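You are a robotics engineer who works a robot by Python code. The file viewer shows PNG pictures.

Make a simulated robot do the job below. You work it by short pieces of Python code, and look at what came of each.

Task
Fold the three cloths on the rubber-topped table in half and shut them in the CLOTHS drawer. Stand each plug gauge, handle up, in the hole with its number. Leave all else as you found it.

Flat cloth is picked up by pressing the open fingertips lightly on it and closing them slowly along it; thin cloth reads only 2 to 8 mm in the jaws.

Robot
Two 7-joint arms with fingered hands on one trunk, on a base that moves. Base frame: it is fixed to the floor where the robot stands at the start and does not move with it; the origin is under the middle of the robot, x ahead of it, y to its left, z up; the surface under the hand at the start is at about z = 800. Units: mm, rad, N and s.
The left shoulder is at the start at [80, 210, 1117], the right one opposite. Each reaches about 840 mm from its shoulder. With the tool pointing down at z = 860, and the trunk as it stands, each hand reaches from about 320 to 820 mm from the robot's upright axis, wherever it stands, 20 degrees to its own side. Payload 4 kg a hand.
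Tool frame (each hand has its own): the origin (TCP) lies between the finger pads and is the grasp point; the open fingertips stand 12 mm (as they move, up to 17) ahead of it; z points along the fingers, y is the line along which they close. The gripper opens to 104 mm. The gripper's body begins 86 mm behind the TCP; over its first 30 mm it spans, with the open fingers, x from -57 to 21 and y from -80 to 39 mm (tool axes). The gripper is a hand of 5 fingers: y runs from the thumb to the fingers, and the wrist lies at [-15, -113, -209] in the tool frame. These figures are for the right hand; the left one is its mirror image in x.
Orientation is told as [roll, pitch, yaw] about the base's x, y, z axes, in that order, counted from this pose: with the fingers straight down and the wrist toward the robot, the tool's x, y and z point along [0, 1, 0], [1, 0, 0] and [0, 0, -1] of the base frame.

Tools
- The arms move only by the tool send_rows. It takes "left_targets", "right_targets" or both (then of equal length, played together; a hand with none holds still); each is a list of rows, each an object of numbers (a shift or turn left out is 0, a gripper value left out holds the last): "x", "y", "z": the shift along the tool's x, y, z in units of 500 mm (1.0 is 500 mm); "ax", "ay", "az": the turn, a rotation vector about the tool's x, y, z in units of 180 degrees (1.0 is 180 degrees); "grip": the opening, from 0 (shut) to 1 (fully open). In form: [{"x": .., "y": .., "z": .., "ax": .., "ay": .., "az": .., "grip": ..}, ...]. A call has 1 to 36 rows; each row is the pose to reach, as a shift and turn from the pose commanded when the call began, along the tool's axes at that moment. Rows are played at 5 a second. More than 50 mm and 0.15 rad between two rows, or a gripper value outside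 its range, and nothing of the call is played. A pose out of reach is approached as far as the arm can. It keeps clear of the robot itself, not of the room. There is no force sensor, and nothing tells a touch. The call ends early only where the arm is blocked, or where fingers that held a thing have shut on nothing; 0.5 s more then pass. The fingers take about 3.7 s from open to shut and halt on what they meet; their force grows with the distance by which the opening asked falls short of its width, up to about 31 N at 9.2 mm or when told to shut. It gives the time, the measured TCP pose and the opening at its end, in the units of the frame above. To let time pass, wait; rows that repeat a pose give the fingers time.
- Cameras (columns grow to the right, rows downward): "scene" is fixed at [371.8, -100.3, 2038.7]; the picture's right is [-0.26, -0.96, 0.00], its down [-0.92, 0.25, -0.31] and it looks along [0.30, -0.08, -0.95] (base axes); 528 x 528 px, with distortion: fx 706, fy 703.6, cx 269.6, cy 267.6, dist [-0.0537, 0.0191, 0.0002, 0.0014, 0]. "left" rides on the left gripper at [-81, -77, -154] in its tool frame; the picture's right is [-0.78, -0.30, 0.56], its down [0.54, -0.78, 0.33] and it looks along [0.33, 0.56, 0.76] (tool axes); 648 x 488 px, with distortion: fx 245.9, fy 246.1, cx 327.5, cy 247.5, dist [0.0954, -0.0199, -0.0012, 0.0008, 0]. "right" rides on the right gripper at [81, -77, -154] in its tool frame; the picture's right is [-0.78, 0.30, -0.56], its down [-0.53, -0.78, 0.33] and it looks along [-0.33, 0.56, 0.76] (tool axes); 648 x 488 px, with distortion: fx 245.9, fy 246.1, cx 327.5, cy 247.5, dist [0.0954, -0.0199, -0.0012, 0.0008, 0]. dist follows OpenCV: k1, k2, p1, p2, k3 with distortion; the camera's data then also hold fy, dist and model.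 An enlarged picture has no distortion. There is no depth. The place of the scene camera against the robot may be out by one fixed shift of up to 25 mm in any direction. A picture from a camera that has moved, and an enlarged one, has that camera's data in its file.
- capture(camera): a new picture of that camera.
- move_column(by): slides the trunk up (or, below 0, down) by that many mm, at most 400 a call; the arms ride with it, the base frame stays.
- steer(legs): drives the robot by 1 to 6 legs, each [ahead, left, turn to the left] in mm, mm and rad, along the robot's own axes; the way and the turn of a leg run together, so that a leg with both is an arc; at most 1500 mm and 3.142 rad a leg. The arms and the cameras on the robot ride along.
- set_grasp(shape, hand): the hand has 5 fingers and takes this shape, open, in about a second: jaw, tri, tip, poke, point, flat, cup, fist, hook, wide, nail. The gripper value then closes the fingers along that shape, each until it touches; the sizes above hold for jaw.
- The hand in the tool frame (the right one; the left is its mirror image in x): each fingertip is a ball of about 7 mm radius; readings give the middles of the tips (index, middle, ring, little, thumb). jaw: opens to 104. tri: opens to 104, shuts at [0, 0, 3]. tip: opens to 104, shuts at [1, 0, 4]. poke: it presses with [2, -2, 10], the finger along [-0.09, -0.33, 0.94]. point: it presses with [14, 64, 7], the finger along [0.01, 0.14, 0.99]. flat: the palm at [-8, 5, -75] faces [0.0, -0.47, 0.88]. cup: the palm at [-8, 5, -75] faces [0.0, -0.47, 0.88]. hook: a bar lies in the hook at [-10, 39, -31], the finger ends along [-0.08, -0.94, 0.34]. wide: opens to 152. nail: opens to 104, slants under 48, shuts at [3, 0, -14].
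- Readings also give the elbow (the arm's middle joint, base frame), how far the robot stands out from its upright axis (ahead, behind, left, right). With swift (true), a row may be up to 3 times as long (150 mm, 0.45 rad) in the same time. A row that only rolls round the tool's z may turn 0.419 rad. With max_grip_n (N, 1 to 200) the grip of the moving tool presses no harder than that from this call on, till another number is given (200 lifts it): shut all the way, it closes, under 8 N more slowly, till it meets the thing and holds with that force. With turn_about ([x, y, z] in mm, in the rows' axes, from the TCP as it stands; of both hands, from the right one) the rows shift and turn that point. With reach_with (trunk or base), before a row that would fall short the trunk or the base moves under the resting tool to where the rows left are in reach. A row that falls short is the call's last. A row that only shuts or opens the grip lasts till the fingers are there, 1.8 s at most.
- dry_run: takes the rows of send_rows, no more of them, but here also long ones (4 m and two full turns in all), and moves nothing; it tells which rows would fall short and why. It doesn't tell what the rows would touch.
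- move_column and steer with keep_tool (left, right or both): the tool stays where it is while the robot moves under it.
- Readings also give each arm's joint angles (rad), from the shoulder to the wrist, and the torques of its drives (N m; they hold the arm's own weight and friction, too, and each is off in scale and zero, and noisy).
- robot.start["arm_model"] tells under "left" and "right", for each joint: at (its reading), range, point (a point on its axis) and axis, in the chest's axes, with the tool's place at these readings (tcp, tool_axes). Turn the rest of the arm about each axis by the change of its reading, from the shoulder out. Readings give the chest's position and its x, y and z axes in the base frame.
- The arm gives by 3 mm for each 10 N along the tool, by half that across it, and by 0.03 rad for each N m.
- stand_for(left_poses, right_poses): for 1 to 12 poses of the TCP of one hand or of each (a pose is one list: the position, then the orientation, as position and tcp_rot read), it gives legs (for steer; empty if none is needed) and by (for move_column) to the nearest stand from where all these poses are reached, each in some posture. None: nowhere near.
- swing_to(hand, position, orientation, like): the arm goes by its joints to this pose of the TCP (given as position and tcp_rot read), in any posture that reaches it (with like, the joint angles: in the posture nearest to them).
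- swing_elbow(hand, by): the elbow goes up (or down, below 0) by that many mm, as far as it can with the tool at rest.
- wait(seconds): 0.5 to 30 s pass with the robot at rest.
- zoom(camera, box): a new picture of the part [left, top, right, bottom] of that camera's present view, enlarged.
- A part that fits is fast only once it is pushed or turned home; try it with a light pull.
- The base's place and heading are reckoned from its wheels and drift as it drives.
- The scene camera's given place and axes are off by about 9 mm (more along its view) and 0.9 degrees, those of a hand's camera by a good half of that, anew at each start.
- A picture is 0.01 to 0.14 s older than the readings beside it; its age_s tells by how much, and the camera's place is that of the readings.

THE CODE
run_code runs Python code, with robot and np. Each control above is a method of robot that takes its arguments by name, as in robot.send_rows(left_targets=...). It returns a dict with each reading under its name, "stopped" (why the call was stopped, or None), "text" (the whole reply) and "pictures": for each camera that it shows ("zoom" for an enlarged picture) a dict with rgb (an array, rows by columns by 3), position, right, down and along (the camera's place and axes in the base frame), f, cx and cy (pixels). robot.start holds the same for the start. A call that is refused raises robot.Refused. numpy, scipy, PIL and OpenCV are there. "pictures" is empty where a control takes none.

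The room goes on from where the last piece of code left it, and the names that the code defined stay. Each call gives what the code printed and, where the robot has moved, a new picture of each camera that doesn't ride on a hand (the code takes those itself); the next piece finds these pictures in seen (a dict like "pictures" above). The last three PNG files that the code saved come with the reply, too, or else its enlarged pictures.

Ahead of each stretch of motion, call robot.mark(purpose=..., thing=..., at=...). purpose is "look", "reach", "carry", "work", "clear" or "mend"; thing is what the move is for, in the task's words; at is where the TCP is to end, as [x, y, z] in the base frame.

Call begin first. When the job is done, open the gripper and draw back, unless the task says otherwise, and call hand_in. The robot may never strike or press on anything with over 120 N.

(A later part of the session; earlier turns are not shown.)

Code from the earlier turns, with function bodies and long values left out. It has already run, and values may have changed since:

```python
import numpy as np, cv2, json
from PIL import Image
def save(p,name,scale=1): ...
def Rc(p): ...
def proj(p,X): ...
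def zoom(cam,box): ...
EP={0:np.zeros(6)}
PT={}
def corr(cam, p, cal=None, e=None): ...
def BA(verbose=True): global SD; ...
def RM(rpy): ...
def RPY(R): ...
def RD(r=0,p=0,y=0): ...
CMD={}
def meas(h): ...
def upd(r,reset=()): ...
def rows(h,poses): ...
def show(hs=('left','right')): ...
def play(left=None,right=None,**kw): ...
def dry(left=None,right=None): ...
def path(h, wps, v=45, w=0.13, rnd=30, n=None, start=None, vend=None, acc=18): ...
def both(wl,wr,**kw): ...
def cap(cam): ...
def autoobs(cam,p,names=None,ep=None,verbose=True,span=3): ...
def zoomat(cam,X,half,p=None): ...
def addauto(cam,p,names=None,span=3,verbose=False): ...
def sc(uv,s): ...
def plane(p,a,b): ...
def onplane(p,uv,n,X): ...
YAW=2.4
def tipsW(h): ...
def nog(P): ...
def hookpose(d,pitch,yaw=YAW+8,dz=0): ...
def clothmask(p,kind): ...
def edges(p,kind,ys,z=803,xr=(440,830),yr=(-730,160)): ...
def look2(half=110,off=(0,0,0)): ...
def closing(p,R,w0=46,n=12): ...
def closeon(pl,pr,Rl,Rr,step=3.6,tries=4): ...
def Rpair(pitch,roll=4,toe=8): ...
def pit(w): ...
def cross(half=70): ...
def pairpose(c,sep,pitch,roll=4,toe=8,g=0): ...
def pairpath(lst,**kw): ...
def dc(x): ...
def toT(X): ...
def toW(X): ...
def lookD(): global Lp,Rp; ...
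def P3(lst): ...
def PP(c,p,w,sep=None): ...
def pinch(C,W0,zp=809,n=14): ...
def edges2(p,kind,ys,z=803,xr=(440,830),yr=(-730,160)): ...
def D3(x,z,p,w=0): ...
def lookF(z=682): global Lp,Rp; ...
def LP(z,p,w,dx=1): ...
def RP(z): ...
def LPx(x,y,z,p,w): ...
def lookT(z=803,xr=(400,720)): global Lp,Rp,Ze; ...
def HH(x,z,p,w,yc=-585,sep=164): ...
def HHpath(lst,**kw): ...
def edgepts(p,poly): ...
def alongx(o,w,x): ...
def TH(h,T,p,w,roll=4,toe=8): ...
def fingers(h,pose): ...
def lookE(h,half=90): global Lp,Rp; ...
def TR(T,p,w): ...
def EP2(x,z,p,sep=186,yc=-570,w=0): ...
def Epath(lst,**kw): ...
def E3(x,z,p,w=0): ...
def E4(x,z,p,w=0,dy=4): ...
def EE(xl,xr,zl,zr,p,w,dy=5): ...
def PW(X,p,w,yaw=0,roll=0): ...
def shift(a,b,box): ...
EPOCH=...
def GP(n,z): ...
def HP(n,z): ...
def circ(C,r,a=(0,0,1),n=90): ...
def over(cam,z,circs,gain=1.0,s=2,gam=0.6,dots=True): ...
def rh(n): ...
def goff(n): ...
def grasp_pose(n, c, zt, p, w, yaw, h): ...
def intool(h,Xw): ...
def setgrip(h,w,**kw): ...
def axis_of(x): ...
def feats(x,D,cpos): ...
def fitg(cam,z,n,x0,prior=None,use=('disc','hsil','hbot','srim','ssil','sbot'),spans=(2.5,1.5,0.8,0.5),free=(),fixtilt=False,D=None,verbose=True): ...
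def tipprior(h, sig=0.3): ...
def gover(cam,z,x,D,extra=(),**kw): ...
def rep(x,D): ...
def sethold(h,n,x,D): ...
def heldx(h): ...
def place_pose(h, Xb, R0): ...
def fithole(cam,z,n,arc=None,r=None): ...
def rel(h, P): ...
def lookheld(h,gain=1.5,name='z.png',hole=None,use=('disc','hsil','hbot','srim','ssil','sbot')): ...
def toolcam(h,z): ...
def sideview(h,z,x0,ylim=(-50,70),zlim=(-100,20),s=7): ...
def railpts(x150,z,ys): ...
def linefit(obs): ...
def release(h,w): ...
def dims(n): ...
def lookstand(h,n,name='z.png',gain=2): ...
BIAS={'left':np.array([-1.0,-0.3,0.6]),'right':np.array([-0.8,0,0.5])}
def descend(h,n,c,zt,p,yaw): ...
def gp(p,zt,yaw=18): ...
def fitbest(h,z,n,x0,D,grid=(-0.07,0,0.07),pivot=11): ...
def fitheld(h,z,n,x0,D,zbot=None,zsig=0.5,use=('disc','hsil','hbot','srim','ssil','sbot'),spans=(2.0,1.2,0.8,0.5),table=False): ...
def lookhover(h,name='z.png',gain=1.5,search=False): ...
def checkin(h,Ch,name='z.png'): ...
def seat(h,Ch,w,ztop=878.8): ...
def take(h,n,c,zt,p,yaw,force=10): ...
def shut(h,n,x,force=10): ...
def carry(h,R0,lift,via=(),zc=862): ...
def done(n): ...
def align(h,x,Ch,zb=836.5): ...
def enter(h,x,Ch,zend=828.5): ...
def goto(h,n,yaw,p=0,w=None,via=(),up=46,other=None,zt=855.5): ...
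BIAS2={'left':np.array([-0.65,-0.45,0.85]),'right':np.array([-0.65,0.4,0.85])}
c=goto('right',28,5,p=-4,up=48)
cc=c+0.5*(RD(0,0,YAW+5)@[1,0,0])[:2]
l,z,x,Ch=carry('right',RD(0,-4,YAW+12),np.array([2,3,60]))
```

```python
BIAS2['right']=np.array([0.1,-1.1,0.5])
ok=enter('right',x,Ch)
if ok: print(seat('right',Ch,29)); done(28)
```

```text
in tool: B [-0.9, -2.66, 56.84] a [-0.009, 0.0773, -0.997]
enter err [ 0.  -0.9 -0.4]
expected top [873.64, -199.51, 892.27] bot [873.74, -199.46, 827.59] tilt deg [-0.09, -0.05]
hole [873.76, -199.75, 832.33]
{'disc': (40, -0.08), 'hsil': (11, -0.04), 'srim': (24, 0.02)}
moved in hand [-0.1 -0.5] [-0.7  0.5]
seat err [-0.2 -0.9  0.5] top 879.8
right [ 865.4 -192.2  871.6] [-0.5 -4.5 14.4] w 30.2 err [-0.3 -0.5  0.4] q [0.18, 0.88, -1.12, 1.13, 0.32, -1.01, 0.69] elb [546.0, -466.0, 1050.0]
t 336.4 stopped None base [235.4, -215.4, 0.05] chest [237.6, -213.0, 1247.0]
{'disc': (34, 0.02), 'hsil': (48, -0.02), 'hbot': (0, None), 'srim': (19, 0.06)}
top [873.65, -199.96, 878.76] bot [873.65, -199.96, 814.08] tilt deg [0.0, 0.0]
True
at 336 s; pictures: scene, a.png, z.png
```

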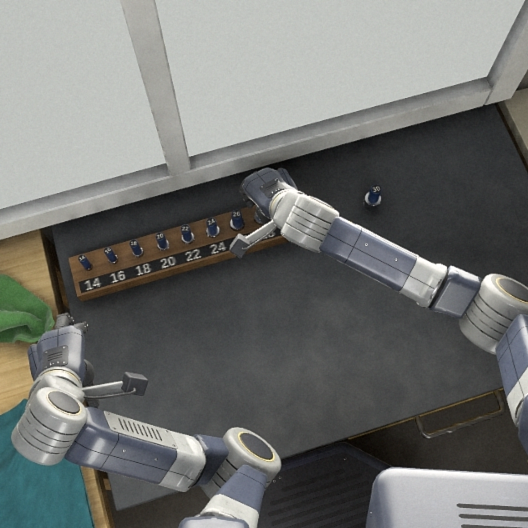

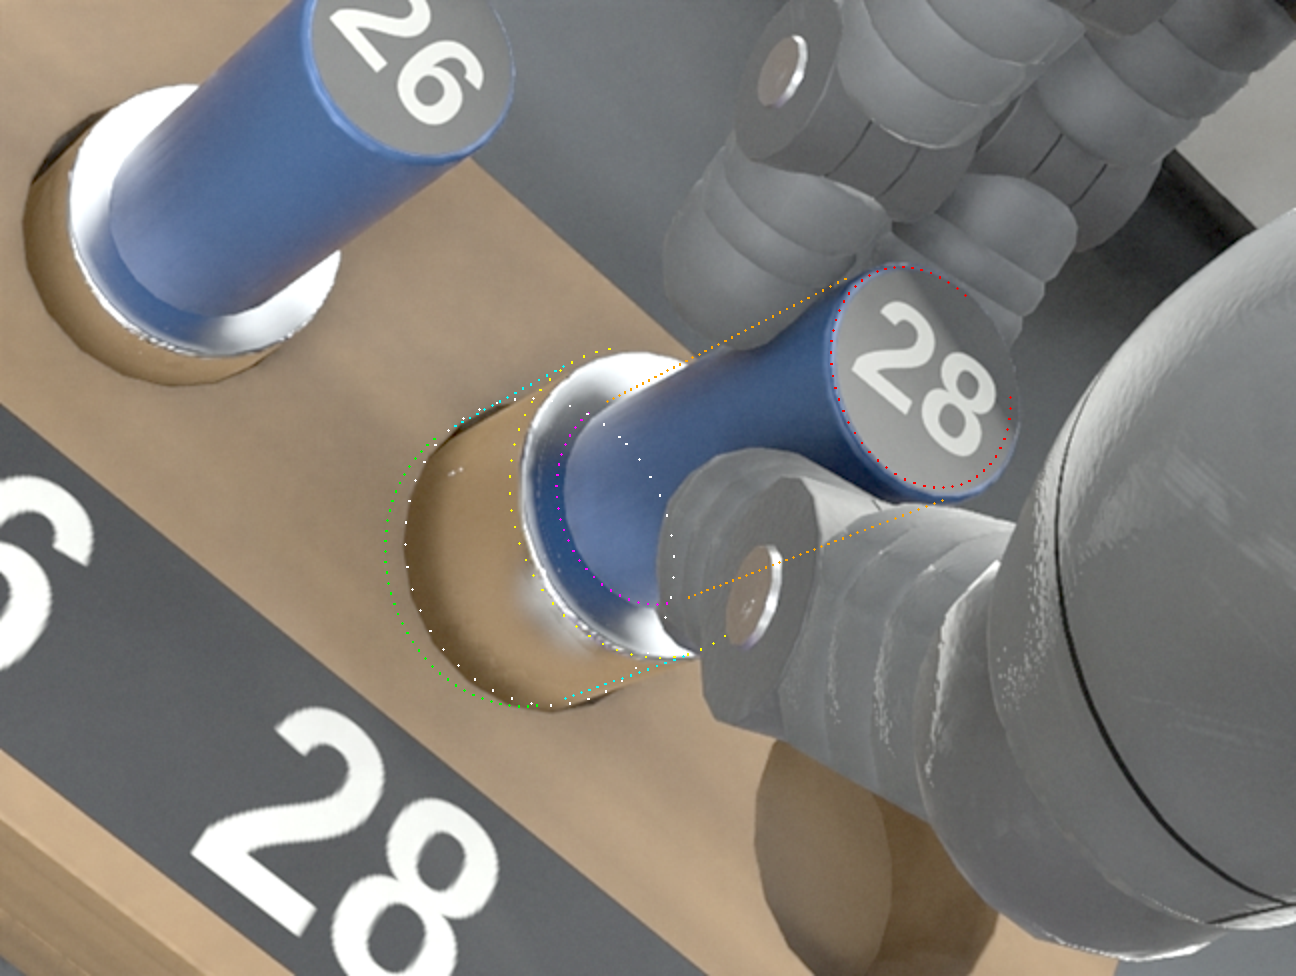

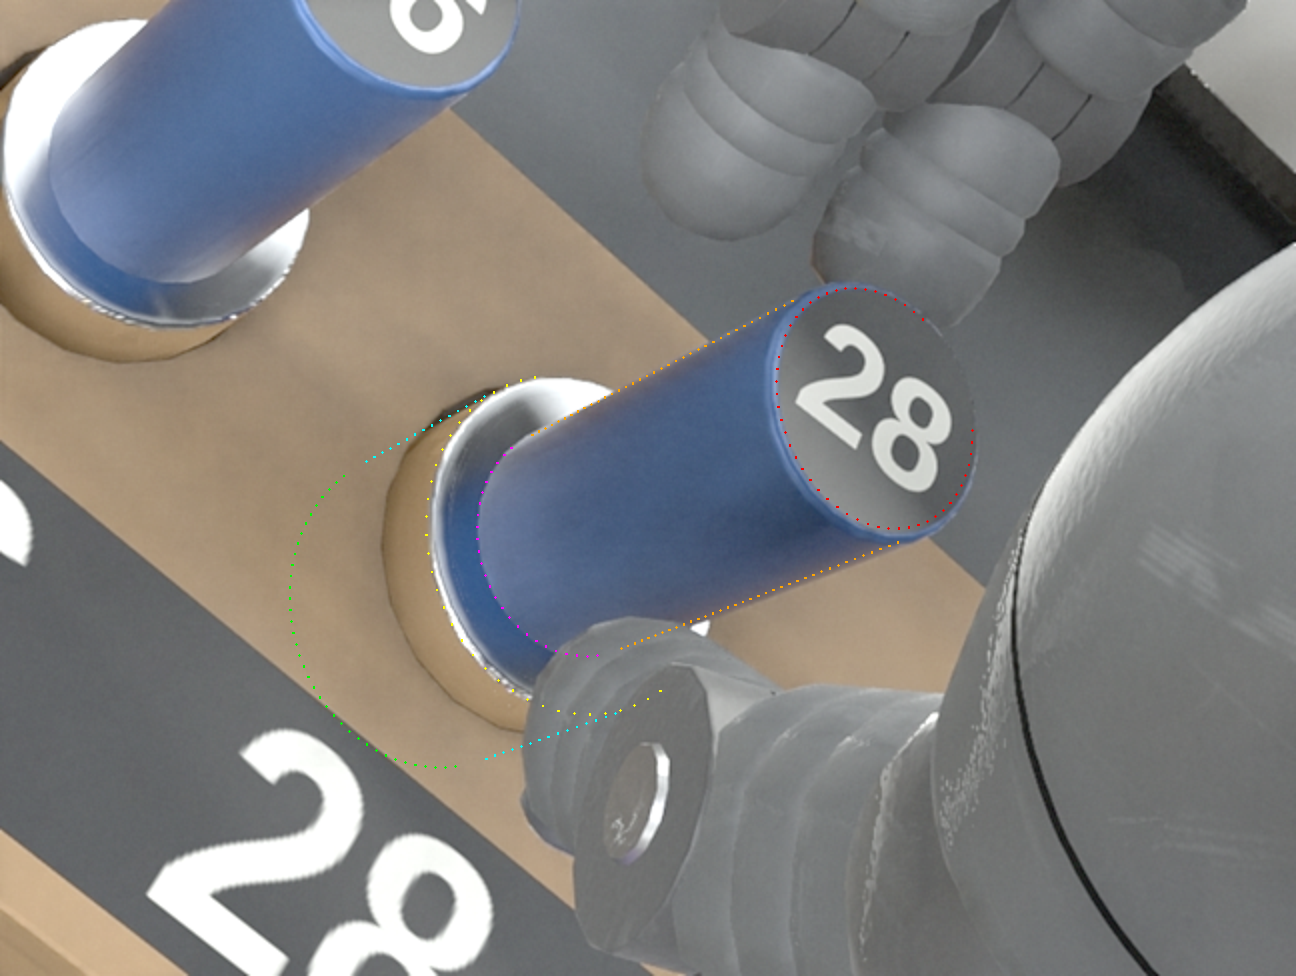

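```python
BIAS['right']=np.array([-0.6,-1.0,0.5])
c=goto('right',30,3,p=-4,up=48)
```

```text
10 every row is in reach

right [ 856.7 -403.7  884.2] [-0.2 -3.9  5.3] w 30.2 err [-0.5 -1.5  0.2] q [0.75, 0.76, -1.13, 1.39, 0.43, -1.06, 0.38] elb [466.0, -562.0, 1023.0]
t 338.8 stopped None base [235.4, -215.4, 0.05] chest [237.4, -213.7, 1246.8]
[[9.5, 21.3, 3.4], [-7.2, 21.9, 4.2], [-25.7, -6.0, -56.4], [-35.9, -7.1, -61.1], [-0.9, -21.6, 3.3]]
{'disc': (50, 0.01), 'hsil': (40, -0.01), 'hbot': (5, 0.07), 'srim': (27, 0.01), 'ssil': (7, -0.03), 'sbot': (35, -0.0)}
d [-0.3, -0.14] {'rd': 9.05, 'rh': 9.73, 'Lh': 40.65, 'L': 64.64, 'rs': 15.0, 'rr': 14.88}
at 339 s; pictures: scene, z.png
```

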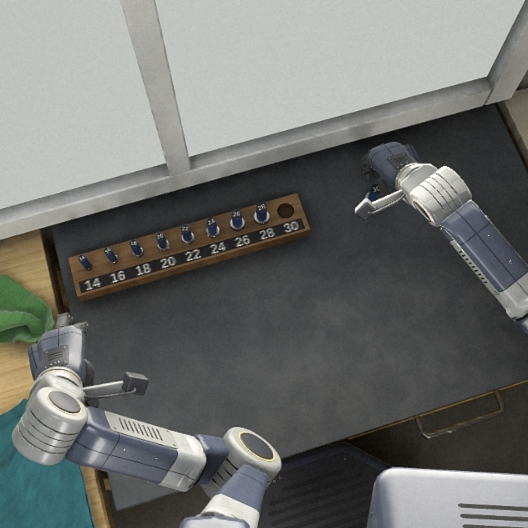

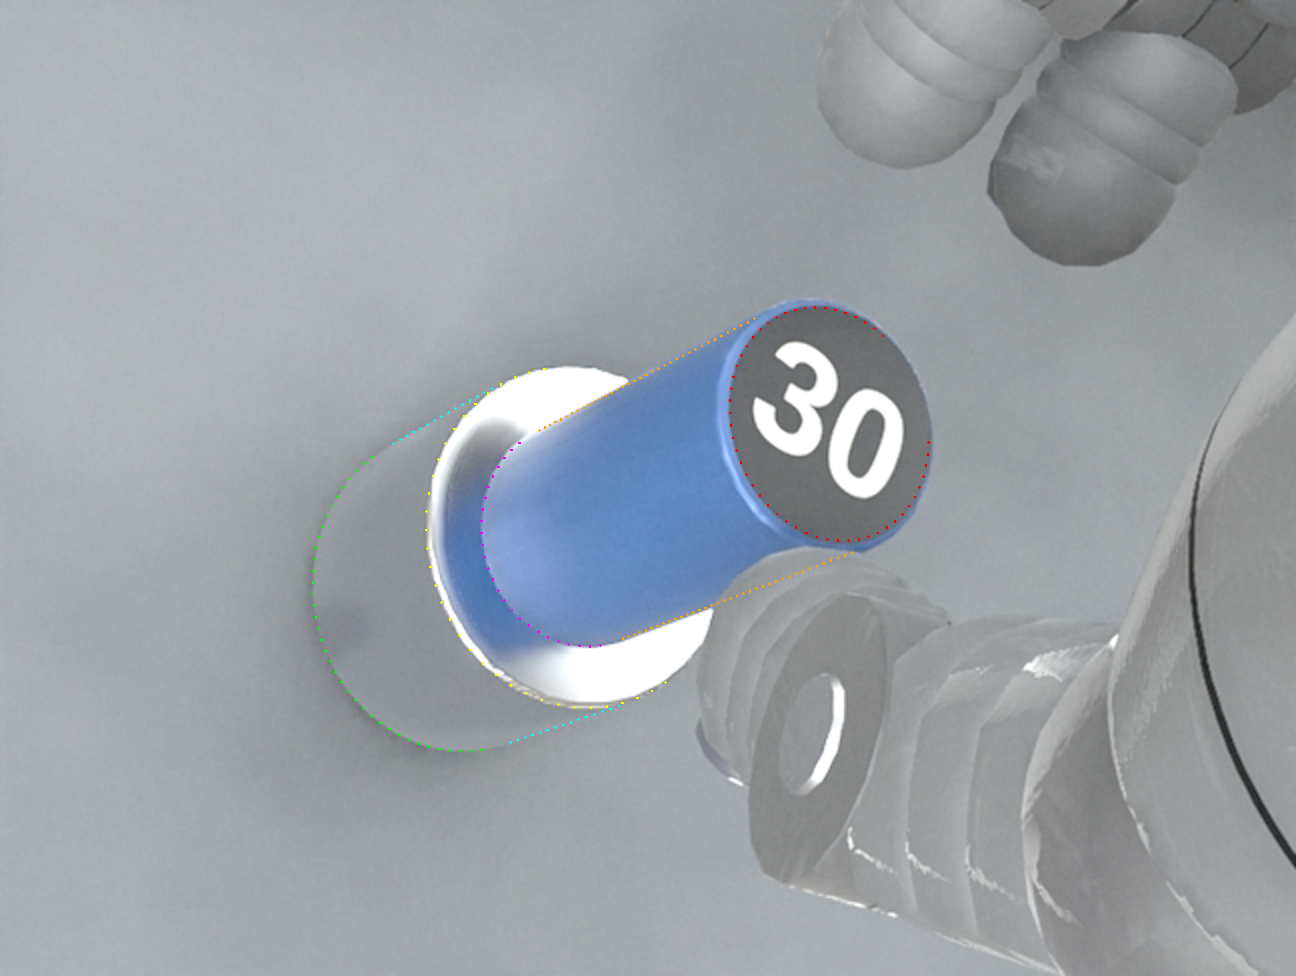

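```python
x=take('right',30,c,855.5,-4,3,force=12)
```

```text
{'disc': (45, -0.01), 'hsil': (55, -0.02), 'hbot': (1, 0.18), 'srim': (27, -0.02), 'ssil': (16, 0.01), 'sbot': (34, 0.0)}
err [-0.5 -1.6  0. ] want [-0.2  0.8  3.4] is [0.1 0.7 2.9] [[9.5, 21.3, 3.4], [-7.2, 21.9, 4.2], [-25.7, -6.0, -56.4], [-35.9, -7.1, -61.1], [-0.9, -21.6, 3.3]]
right [ 855.9 -403.5  858.3] [-0.2 -3.9  5.3] w 12.3 err [-0.7 -1.6  0.1] q [0.76, 0.73, -1.16, 1.35, 0.41, -0.99, 0.38] elb [460.0, -559.0, 1017.0]
t 341.6 stopped None base [235.4, -215.4, 0.05] chest [237.3, -213.5, 1246.1]
[[9.1, 11.6, 3.7], [-8.5, 14.8, 4.2], [-24.2, -6.5, -61.1], [-34.7, -6.4, -66.8], [0.1, -14.0, 3.3]]
{'disc': (25, -0.17), 'hsil': (31, -0.06), 'hbot': (1, -0.13), 'srim': (23, -0.1), 'ssil': (12, -0.14), 'sbot': (37, 0.01)}
{'disc': (46, -0.0), 'hsil': (30, -0.0), 'hbot': (2, -0.06), 'srim': (27, -0.01), 'ssil': (16, -0.02), 'sbot': (38, 0.01)}
dr [0.1 0.  0.  0.1] tips [-1.2  0.5]
top [860.38, -409.89, 866.83] bot [860.15, -409.43, 802.19] tilt deg [0.2, -0.41]
in tool: B [0.35, -3.62, 56.15] a [-0.0099, 0.071, -0.9974]
at 342 s; pictures: scene, z.png
```

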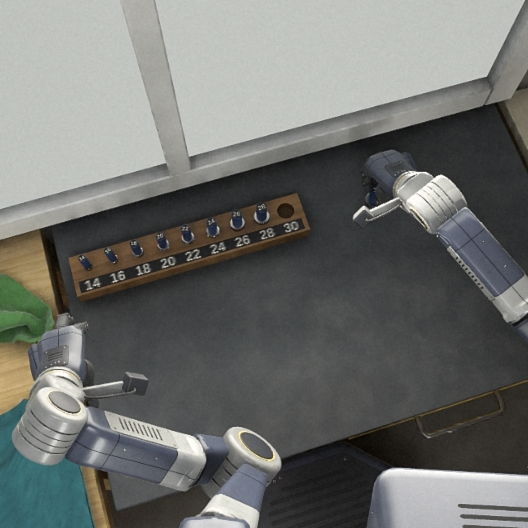

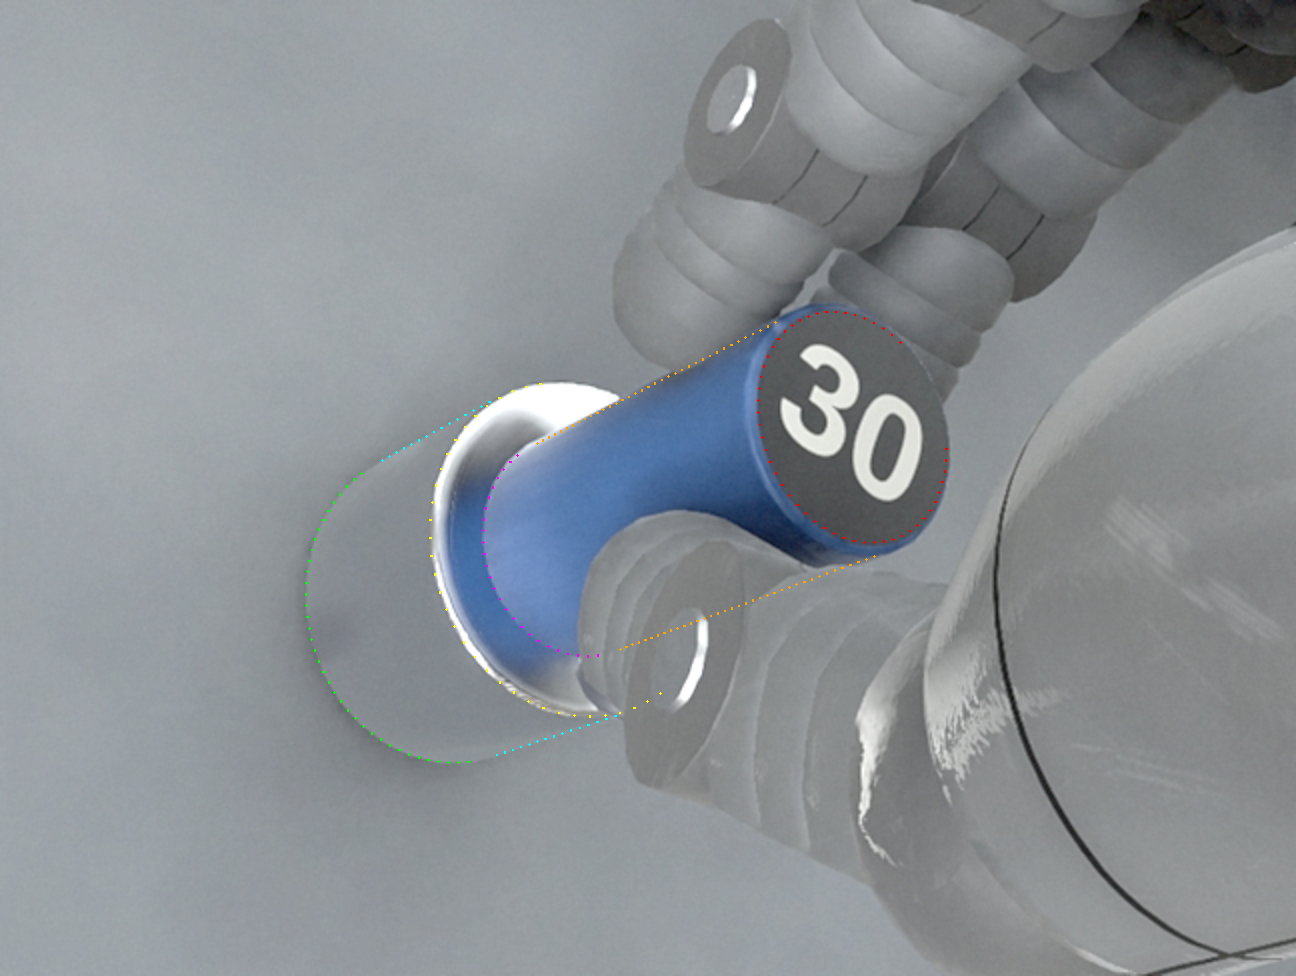

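```python
BIAS['right']=np.array([-0.1,-1.1,0.5])
l,z,x,Ch=carry('right',RD(0,-4,YAW+10),np.array([0,3,60]))
```

```text
10 rows; clearance (20.6, 28) every row is in reach
rig
right [ 869.  -239.   895.2] [-0.8 -4.2 12.4] w 11.2 err [-0.3 -0.9 -0.3] q [0.3, 0.88, -1.11, 1.24, 0.36, -1.08, 0.63] elb [538.0, -494.0, 1049.0]
t 344.0 stopped None base [235.4, -215.4, 0.05] chest [237.9, -213.2, 1246.8]
[[9.1, 11.6, 3.7], [-8.1, 14.1, 3.4], [-24.9, -3.9, -65.8], [-37.9, -5.8, -70.5], [-1.0, -13.6, 3.6]]
expected top [874.89, -245.39, 903.8] bot [875.07, -245.59, 839.16] tilt deg [-0.16, 0.18]
{'disc': (25, -0.2), 'hsil': (26, -0.02), 'hbot': (4, 0.11), 'srim': (21, -0.02), 'ssil': (17, -0.03), 'sbot': (37, -0.03)}
{'disc': (46, -0.0), 'hsil': (25, -0.01), 'hbot': (4, 0.07), 'srim': (21, 0.02), 'ssil': (14, 0.08), 'sbot': (37, -0.03)}
dr [ 0.1 -0.1 -0.  -0.1] tips [-0.9  0.4]
top [875.13, -245.08, 903.67] bot [874.41, -244.82, 839.04] tilt deg [0.64, -0.23]
hole 30 d [-0.5, -0.15] r 15.55 inl 54 / 54
hole - foot [ 1.1 -0.9]
at 344 s; pictures: scene, z.png
```

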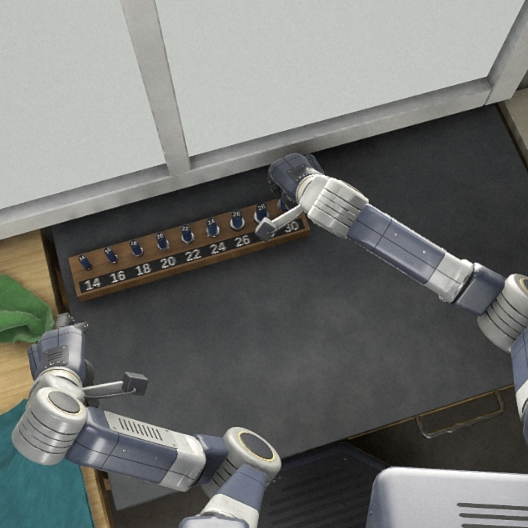

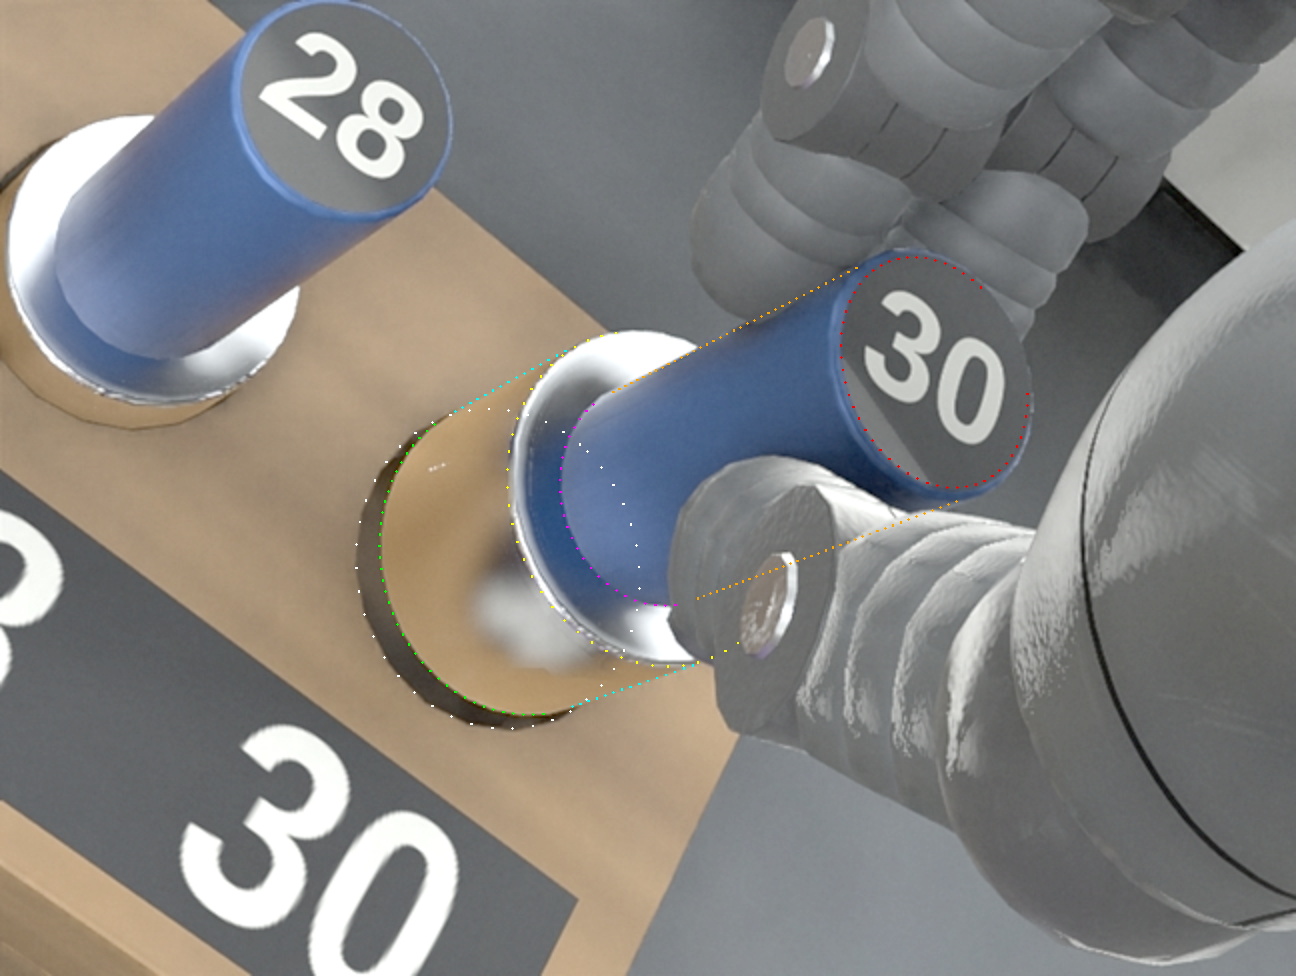

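```python
q=corr('right',z,e=EP[EPOCH]); w=x[:3]-[0,0,60]-q['position']; w/=-w[2]
xs=x.copy(); xs[:3]+=0.8*w   # the heavy gauges sag a little in the pads
BIAS2['right']=np.array([-0.15,-0.95,0.1])
ok=enter('right',xs,Ch)
if ok: print(seat('right',Ch,30)); done(30)
```

```text
in tool: B [0.91, -3.82, 57.06] a [-0.0197, 0.0831, -0.9963]
enter err [ 0.5 -0.8  0.4]
expected top [876.19, -245.61, 893.48] bot [875.98, -245.57, 828.84] tilt deg [0.19, -0.03]
hole [875.48, -245.76, 832.33]
{'disc': (42, -0.08), 'hsil': (24, 0.03), 'srim': (22, 0.0)}
moved in hand [ 0.3 -0. ] [-0.1 -0.2]
seat err [-0. -1. -0.] top 878.4
right [ 868.6 -239.6  871.3] [-1.1 -4.7 12.4] w 27.7 err [-0.1 -0.9  0.6] q [0.31, 0.85, -1.14, 1.2, 0.33, -1.02, 0.65] elb [533.0, -494.0, 1043.0]
t 348.0 stopped None base [235.4, -215.4, 0.05] chest [237.6, -213.2, 1246.3]
{'disc': (46, -0.05), 'hsil': (41, -0.1), 'hbot': (1, -0.18), 'srim': (19, 0.03)}
top [875.44, -245.8, 879.15] bot [875.44, -245.8, 814.51] tilt deg [-0.0, 0.0]
True
at 348 s; pictures: scene, a.png, z.png
```

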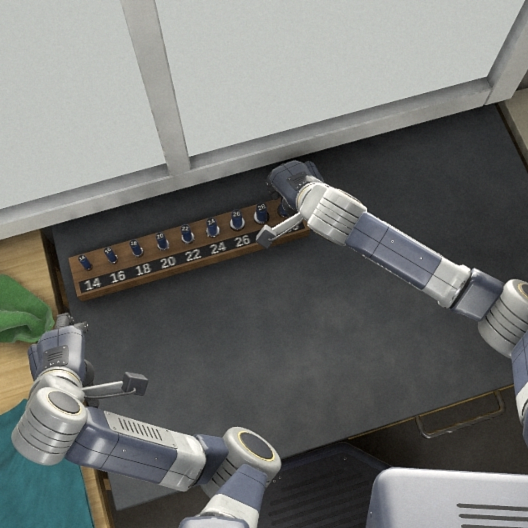

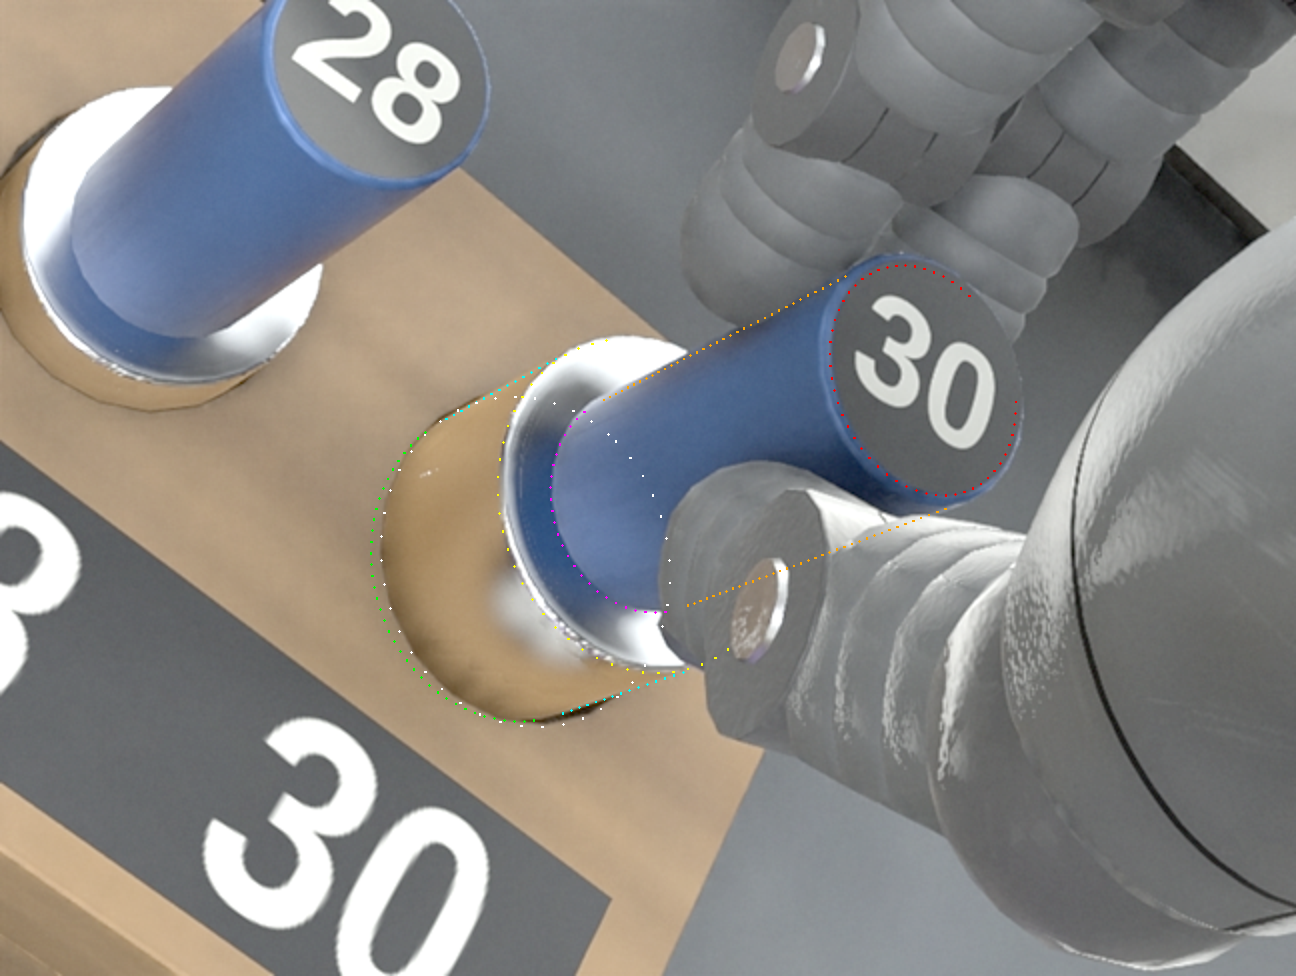

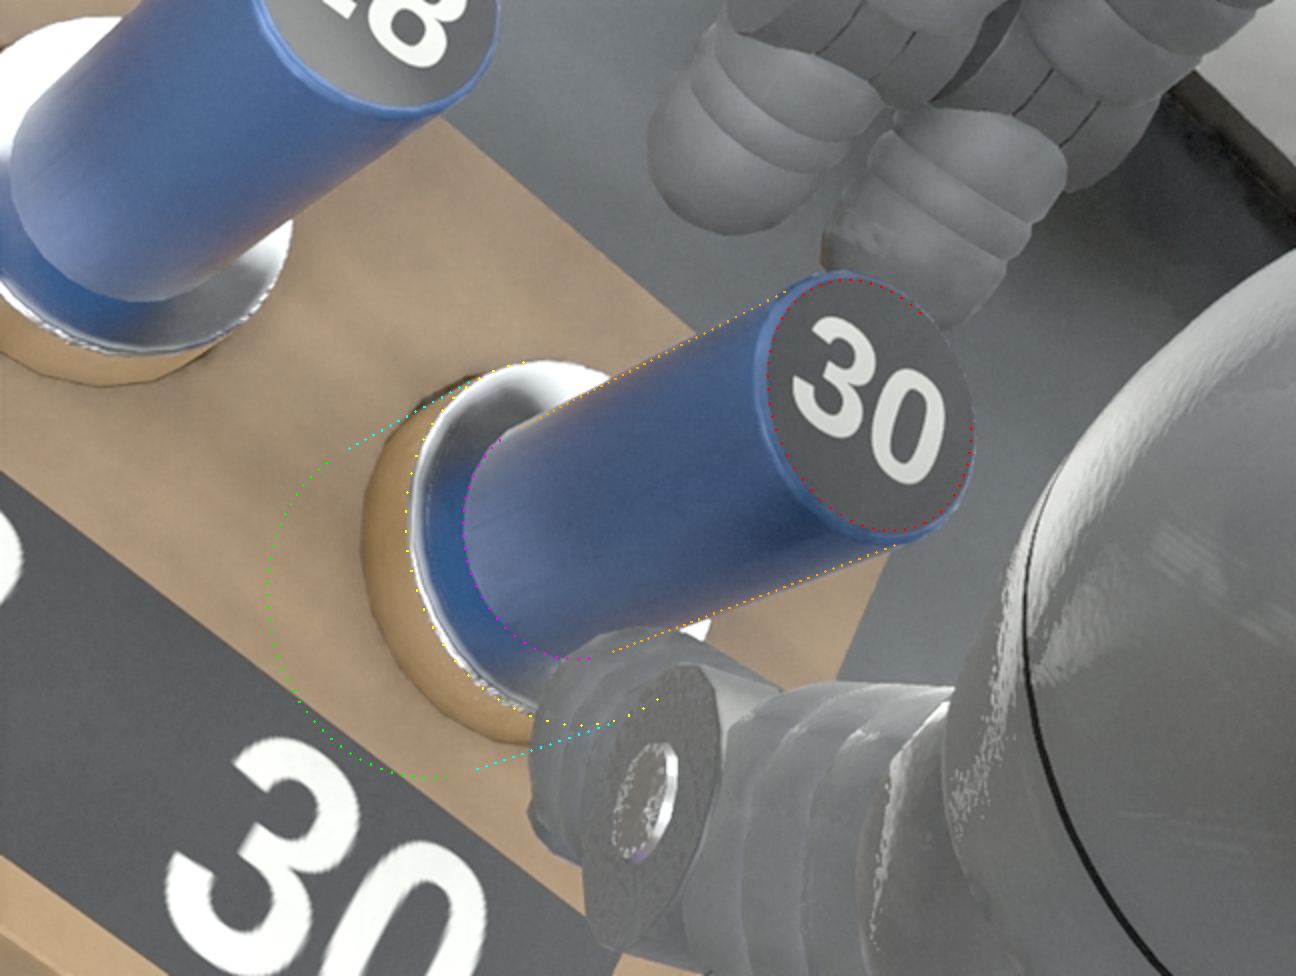

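```python
W=[(CMD['right'][0]+[0,0,60],None,None),PW([660,-430,985],0,104,0)]
R_=path('right',W,n=15,rnd=25,acc=12,v=30)
R_=[(p,R,max(30/104,min(1.0,(30+(i-1)*5.8)/104))) for i,(p,R,g) in enumerate(R_)]; R_[-1]=R_[-1][:2]+(1.0,)
t_=dry(right=R_)['text']; assert t_.startswith('every')
robot.mark(purpose='clear',thing='plug gauge 30',at=R_[-1][0].tolist())
play(right=R_); show()
ps=cap('scene'); save(ps,'scene.png',2)
zs_=zoom('scene',[60,100,320,360]); save(zs_,'z.png',2)
r=cap('right'); save(r,'right.png',1.5)
```

```text
left [640.4 129.3 984.5] [ 0.1 -0.2  2.3] w 99.7 err [-0.8 -0.  -0.1] q [-0.33, 0.54, 1.01, 2.09, -0.03, -1.88, -0.76] elb [437.0, -56.0, 982.0]
right [ 655.5 -425.7  985.6] [ 0.2 -0.4  2.3] w 96.6 err [-0.6 -0.1  0.7] q [1.27, 0.56, -1.29, 2.25, 0.44, -1.68, 0.39] elb [360.0, -572.0, 990.0]
t 351.4 stopped None base [235.4, -215.4, 0.05] chest [236.5, -213.8, 1245.8]
at 353 s; pictures: scene, scene.png, z.png, right.png
```

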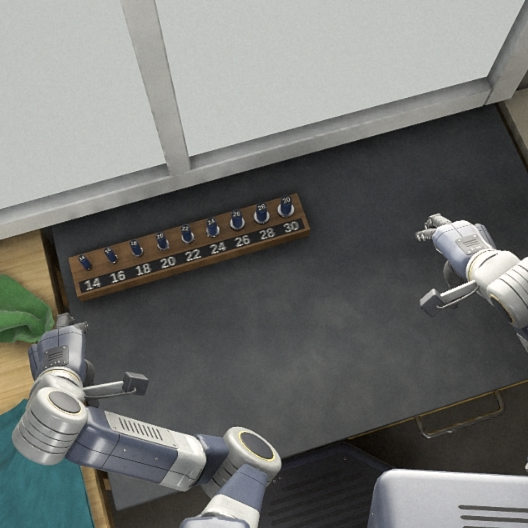

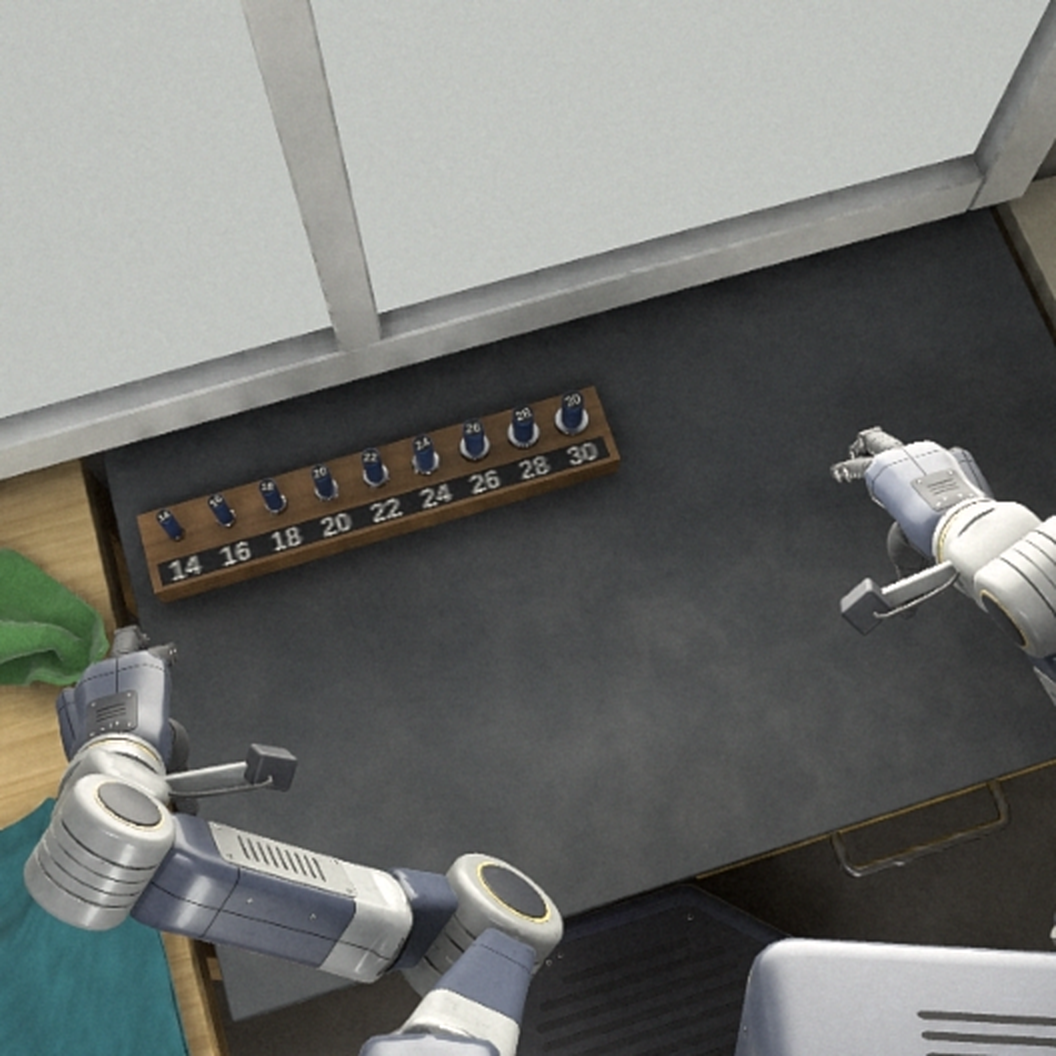

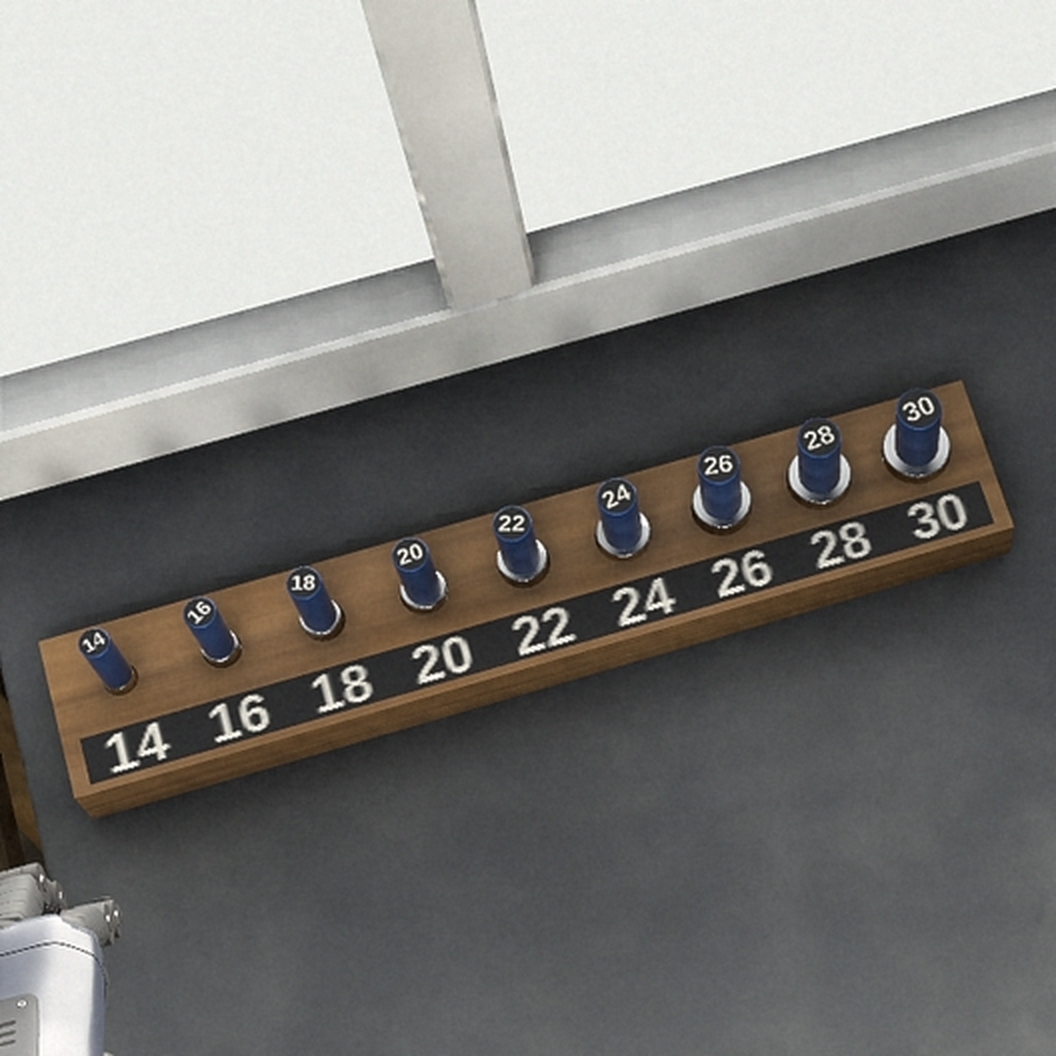

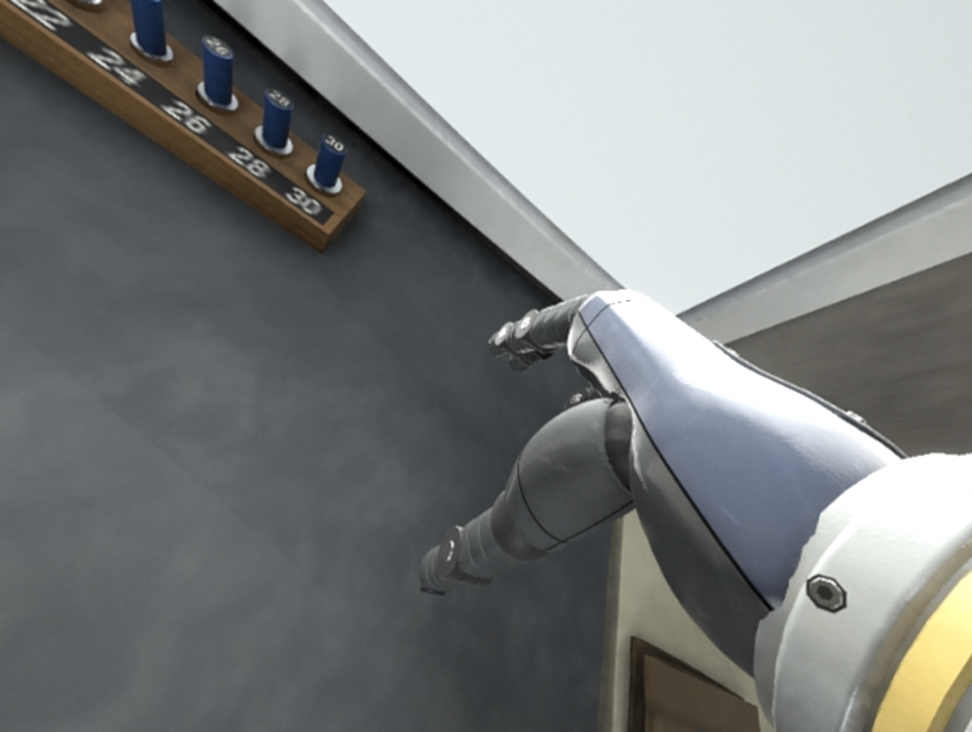

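```python
for h in ('left','right'):
    pp=cap(h); q0=corr(h,pp,e=EP[EPOCH])
    for n in range(14,31,2):
        uv=proj(q0,HP(n,879))
        if not(15<uv[0]<633 and 12<uv[1]<476): continue
        if (h=='left' and n>24) or (h=='right' and n<24): continue
        zz=zoomat(h,HP(n,858),54,pp); hc=PT['h%d'%n][:2]
        try:
            x,_=fitg(h,zz,n,[*hc,879,0,0],use=('disc','hsil','srim'),D=dims(n),fixtilt=True,prior=lambda x:(x[:2]-hc)/0.05,verbose=False); print(h,n,'top z',round(x[2],1))
        except Exception as e: print(h,n,'no fit')
s0=robot.start['pictures']['scene']['rgb']; s1=cap('scene')['rgb']
Image.fromarray(np.hstack([s0,s1])).resize((1584,792),Image.LANCZOS).save('cmp.png')
save(cap('left'),'left.png',1.5)
```

```text
left 14 top z 878.8
left 16 top z 878.7
left 18 top z 878.5
left 20 top z 877.9
left 22 top z 878.5
left 24 top z 877.9
right 26 top z 878.9
right 28 top z 878.6
right 30 top z 878.7
at 357 s; pictures: cmp.png, left.png
```

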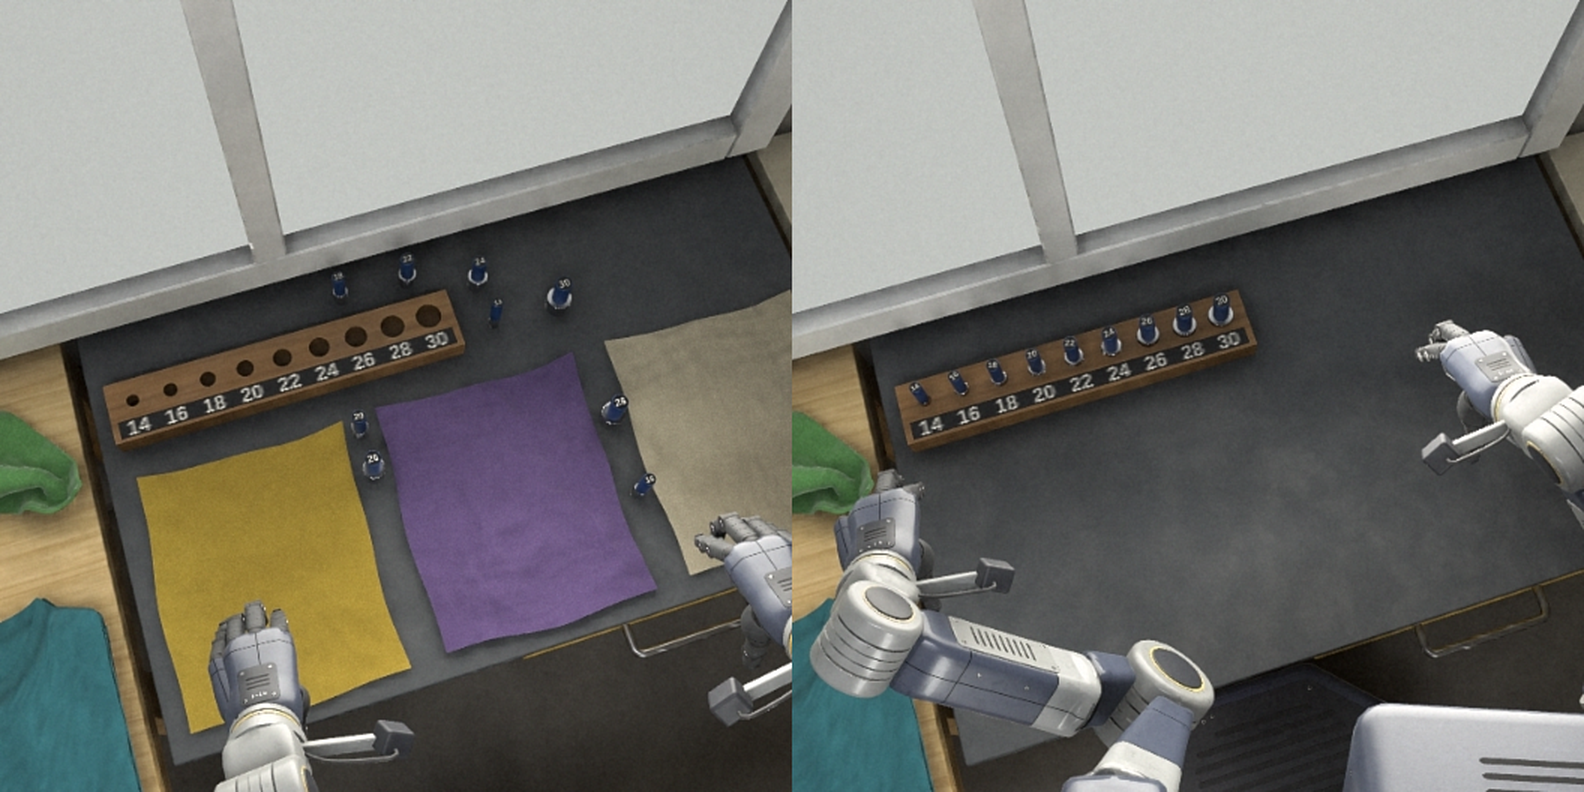

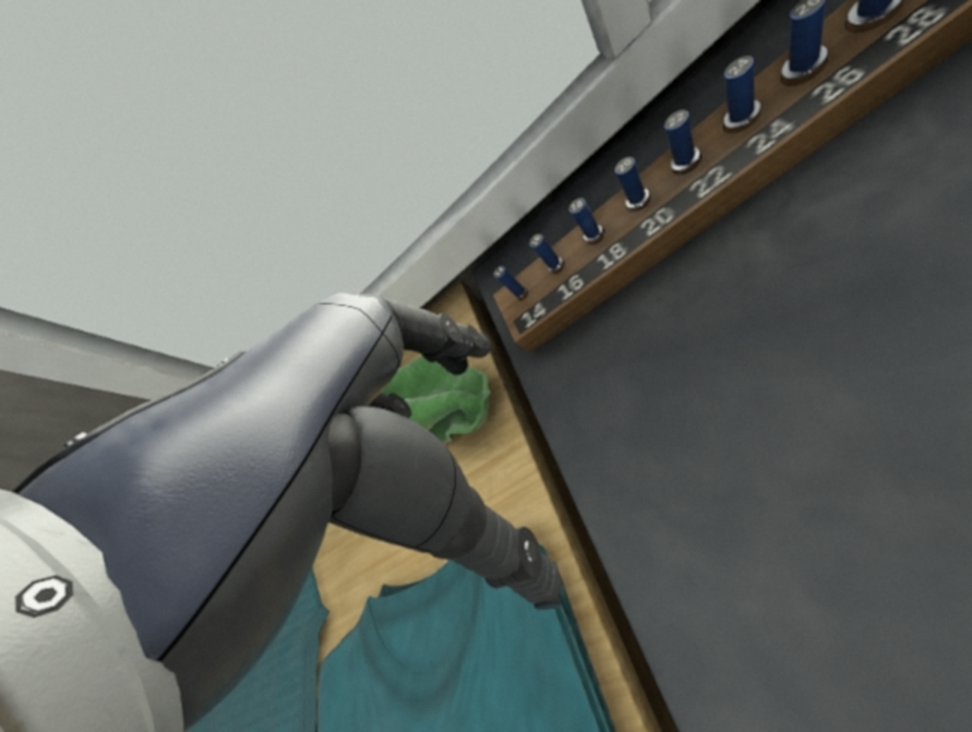

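Request:
hand_in()

```text
Handed in.
```

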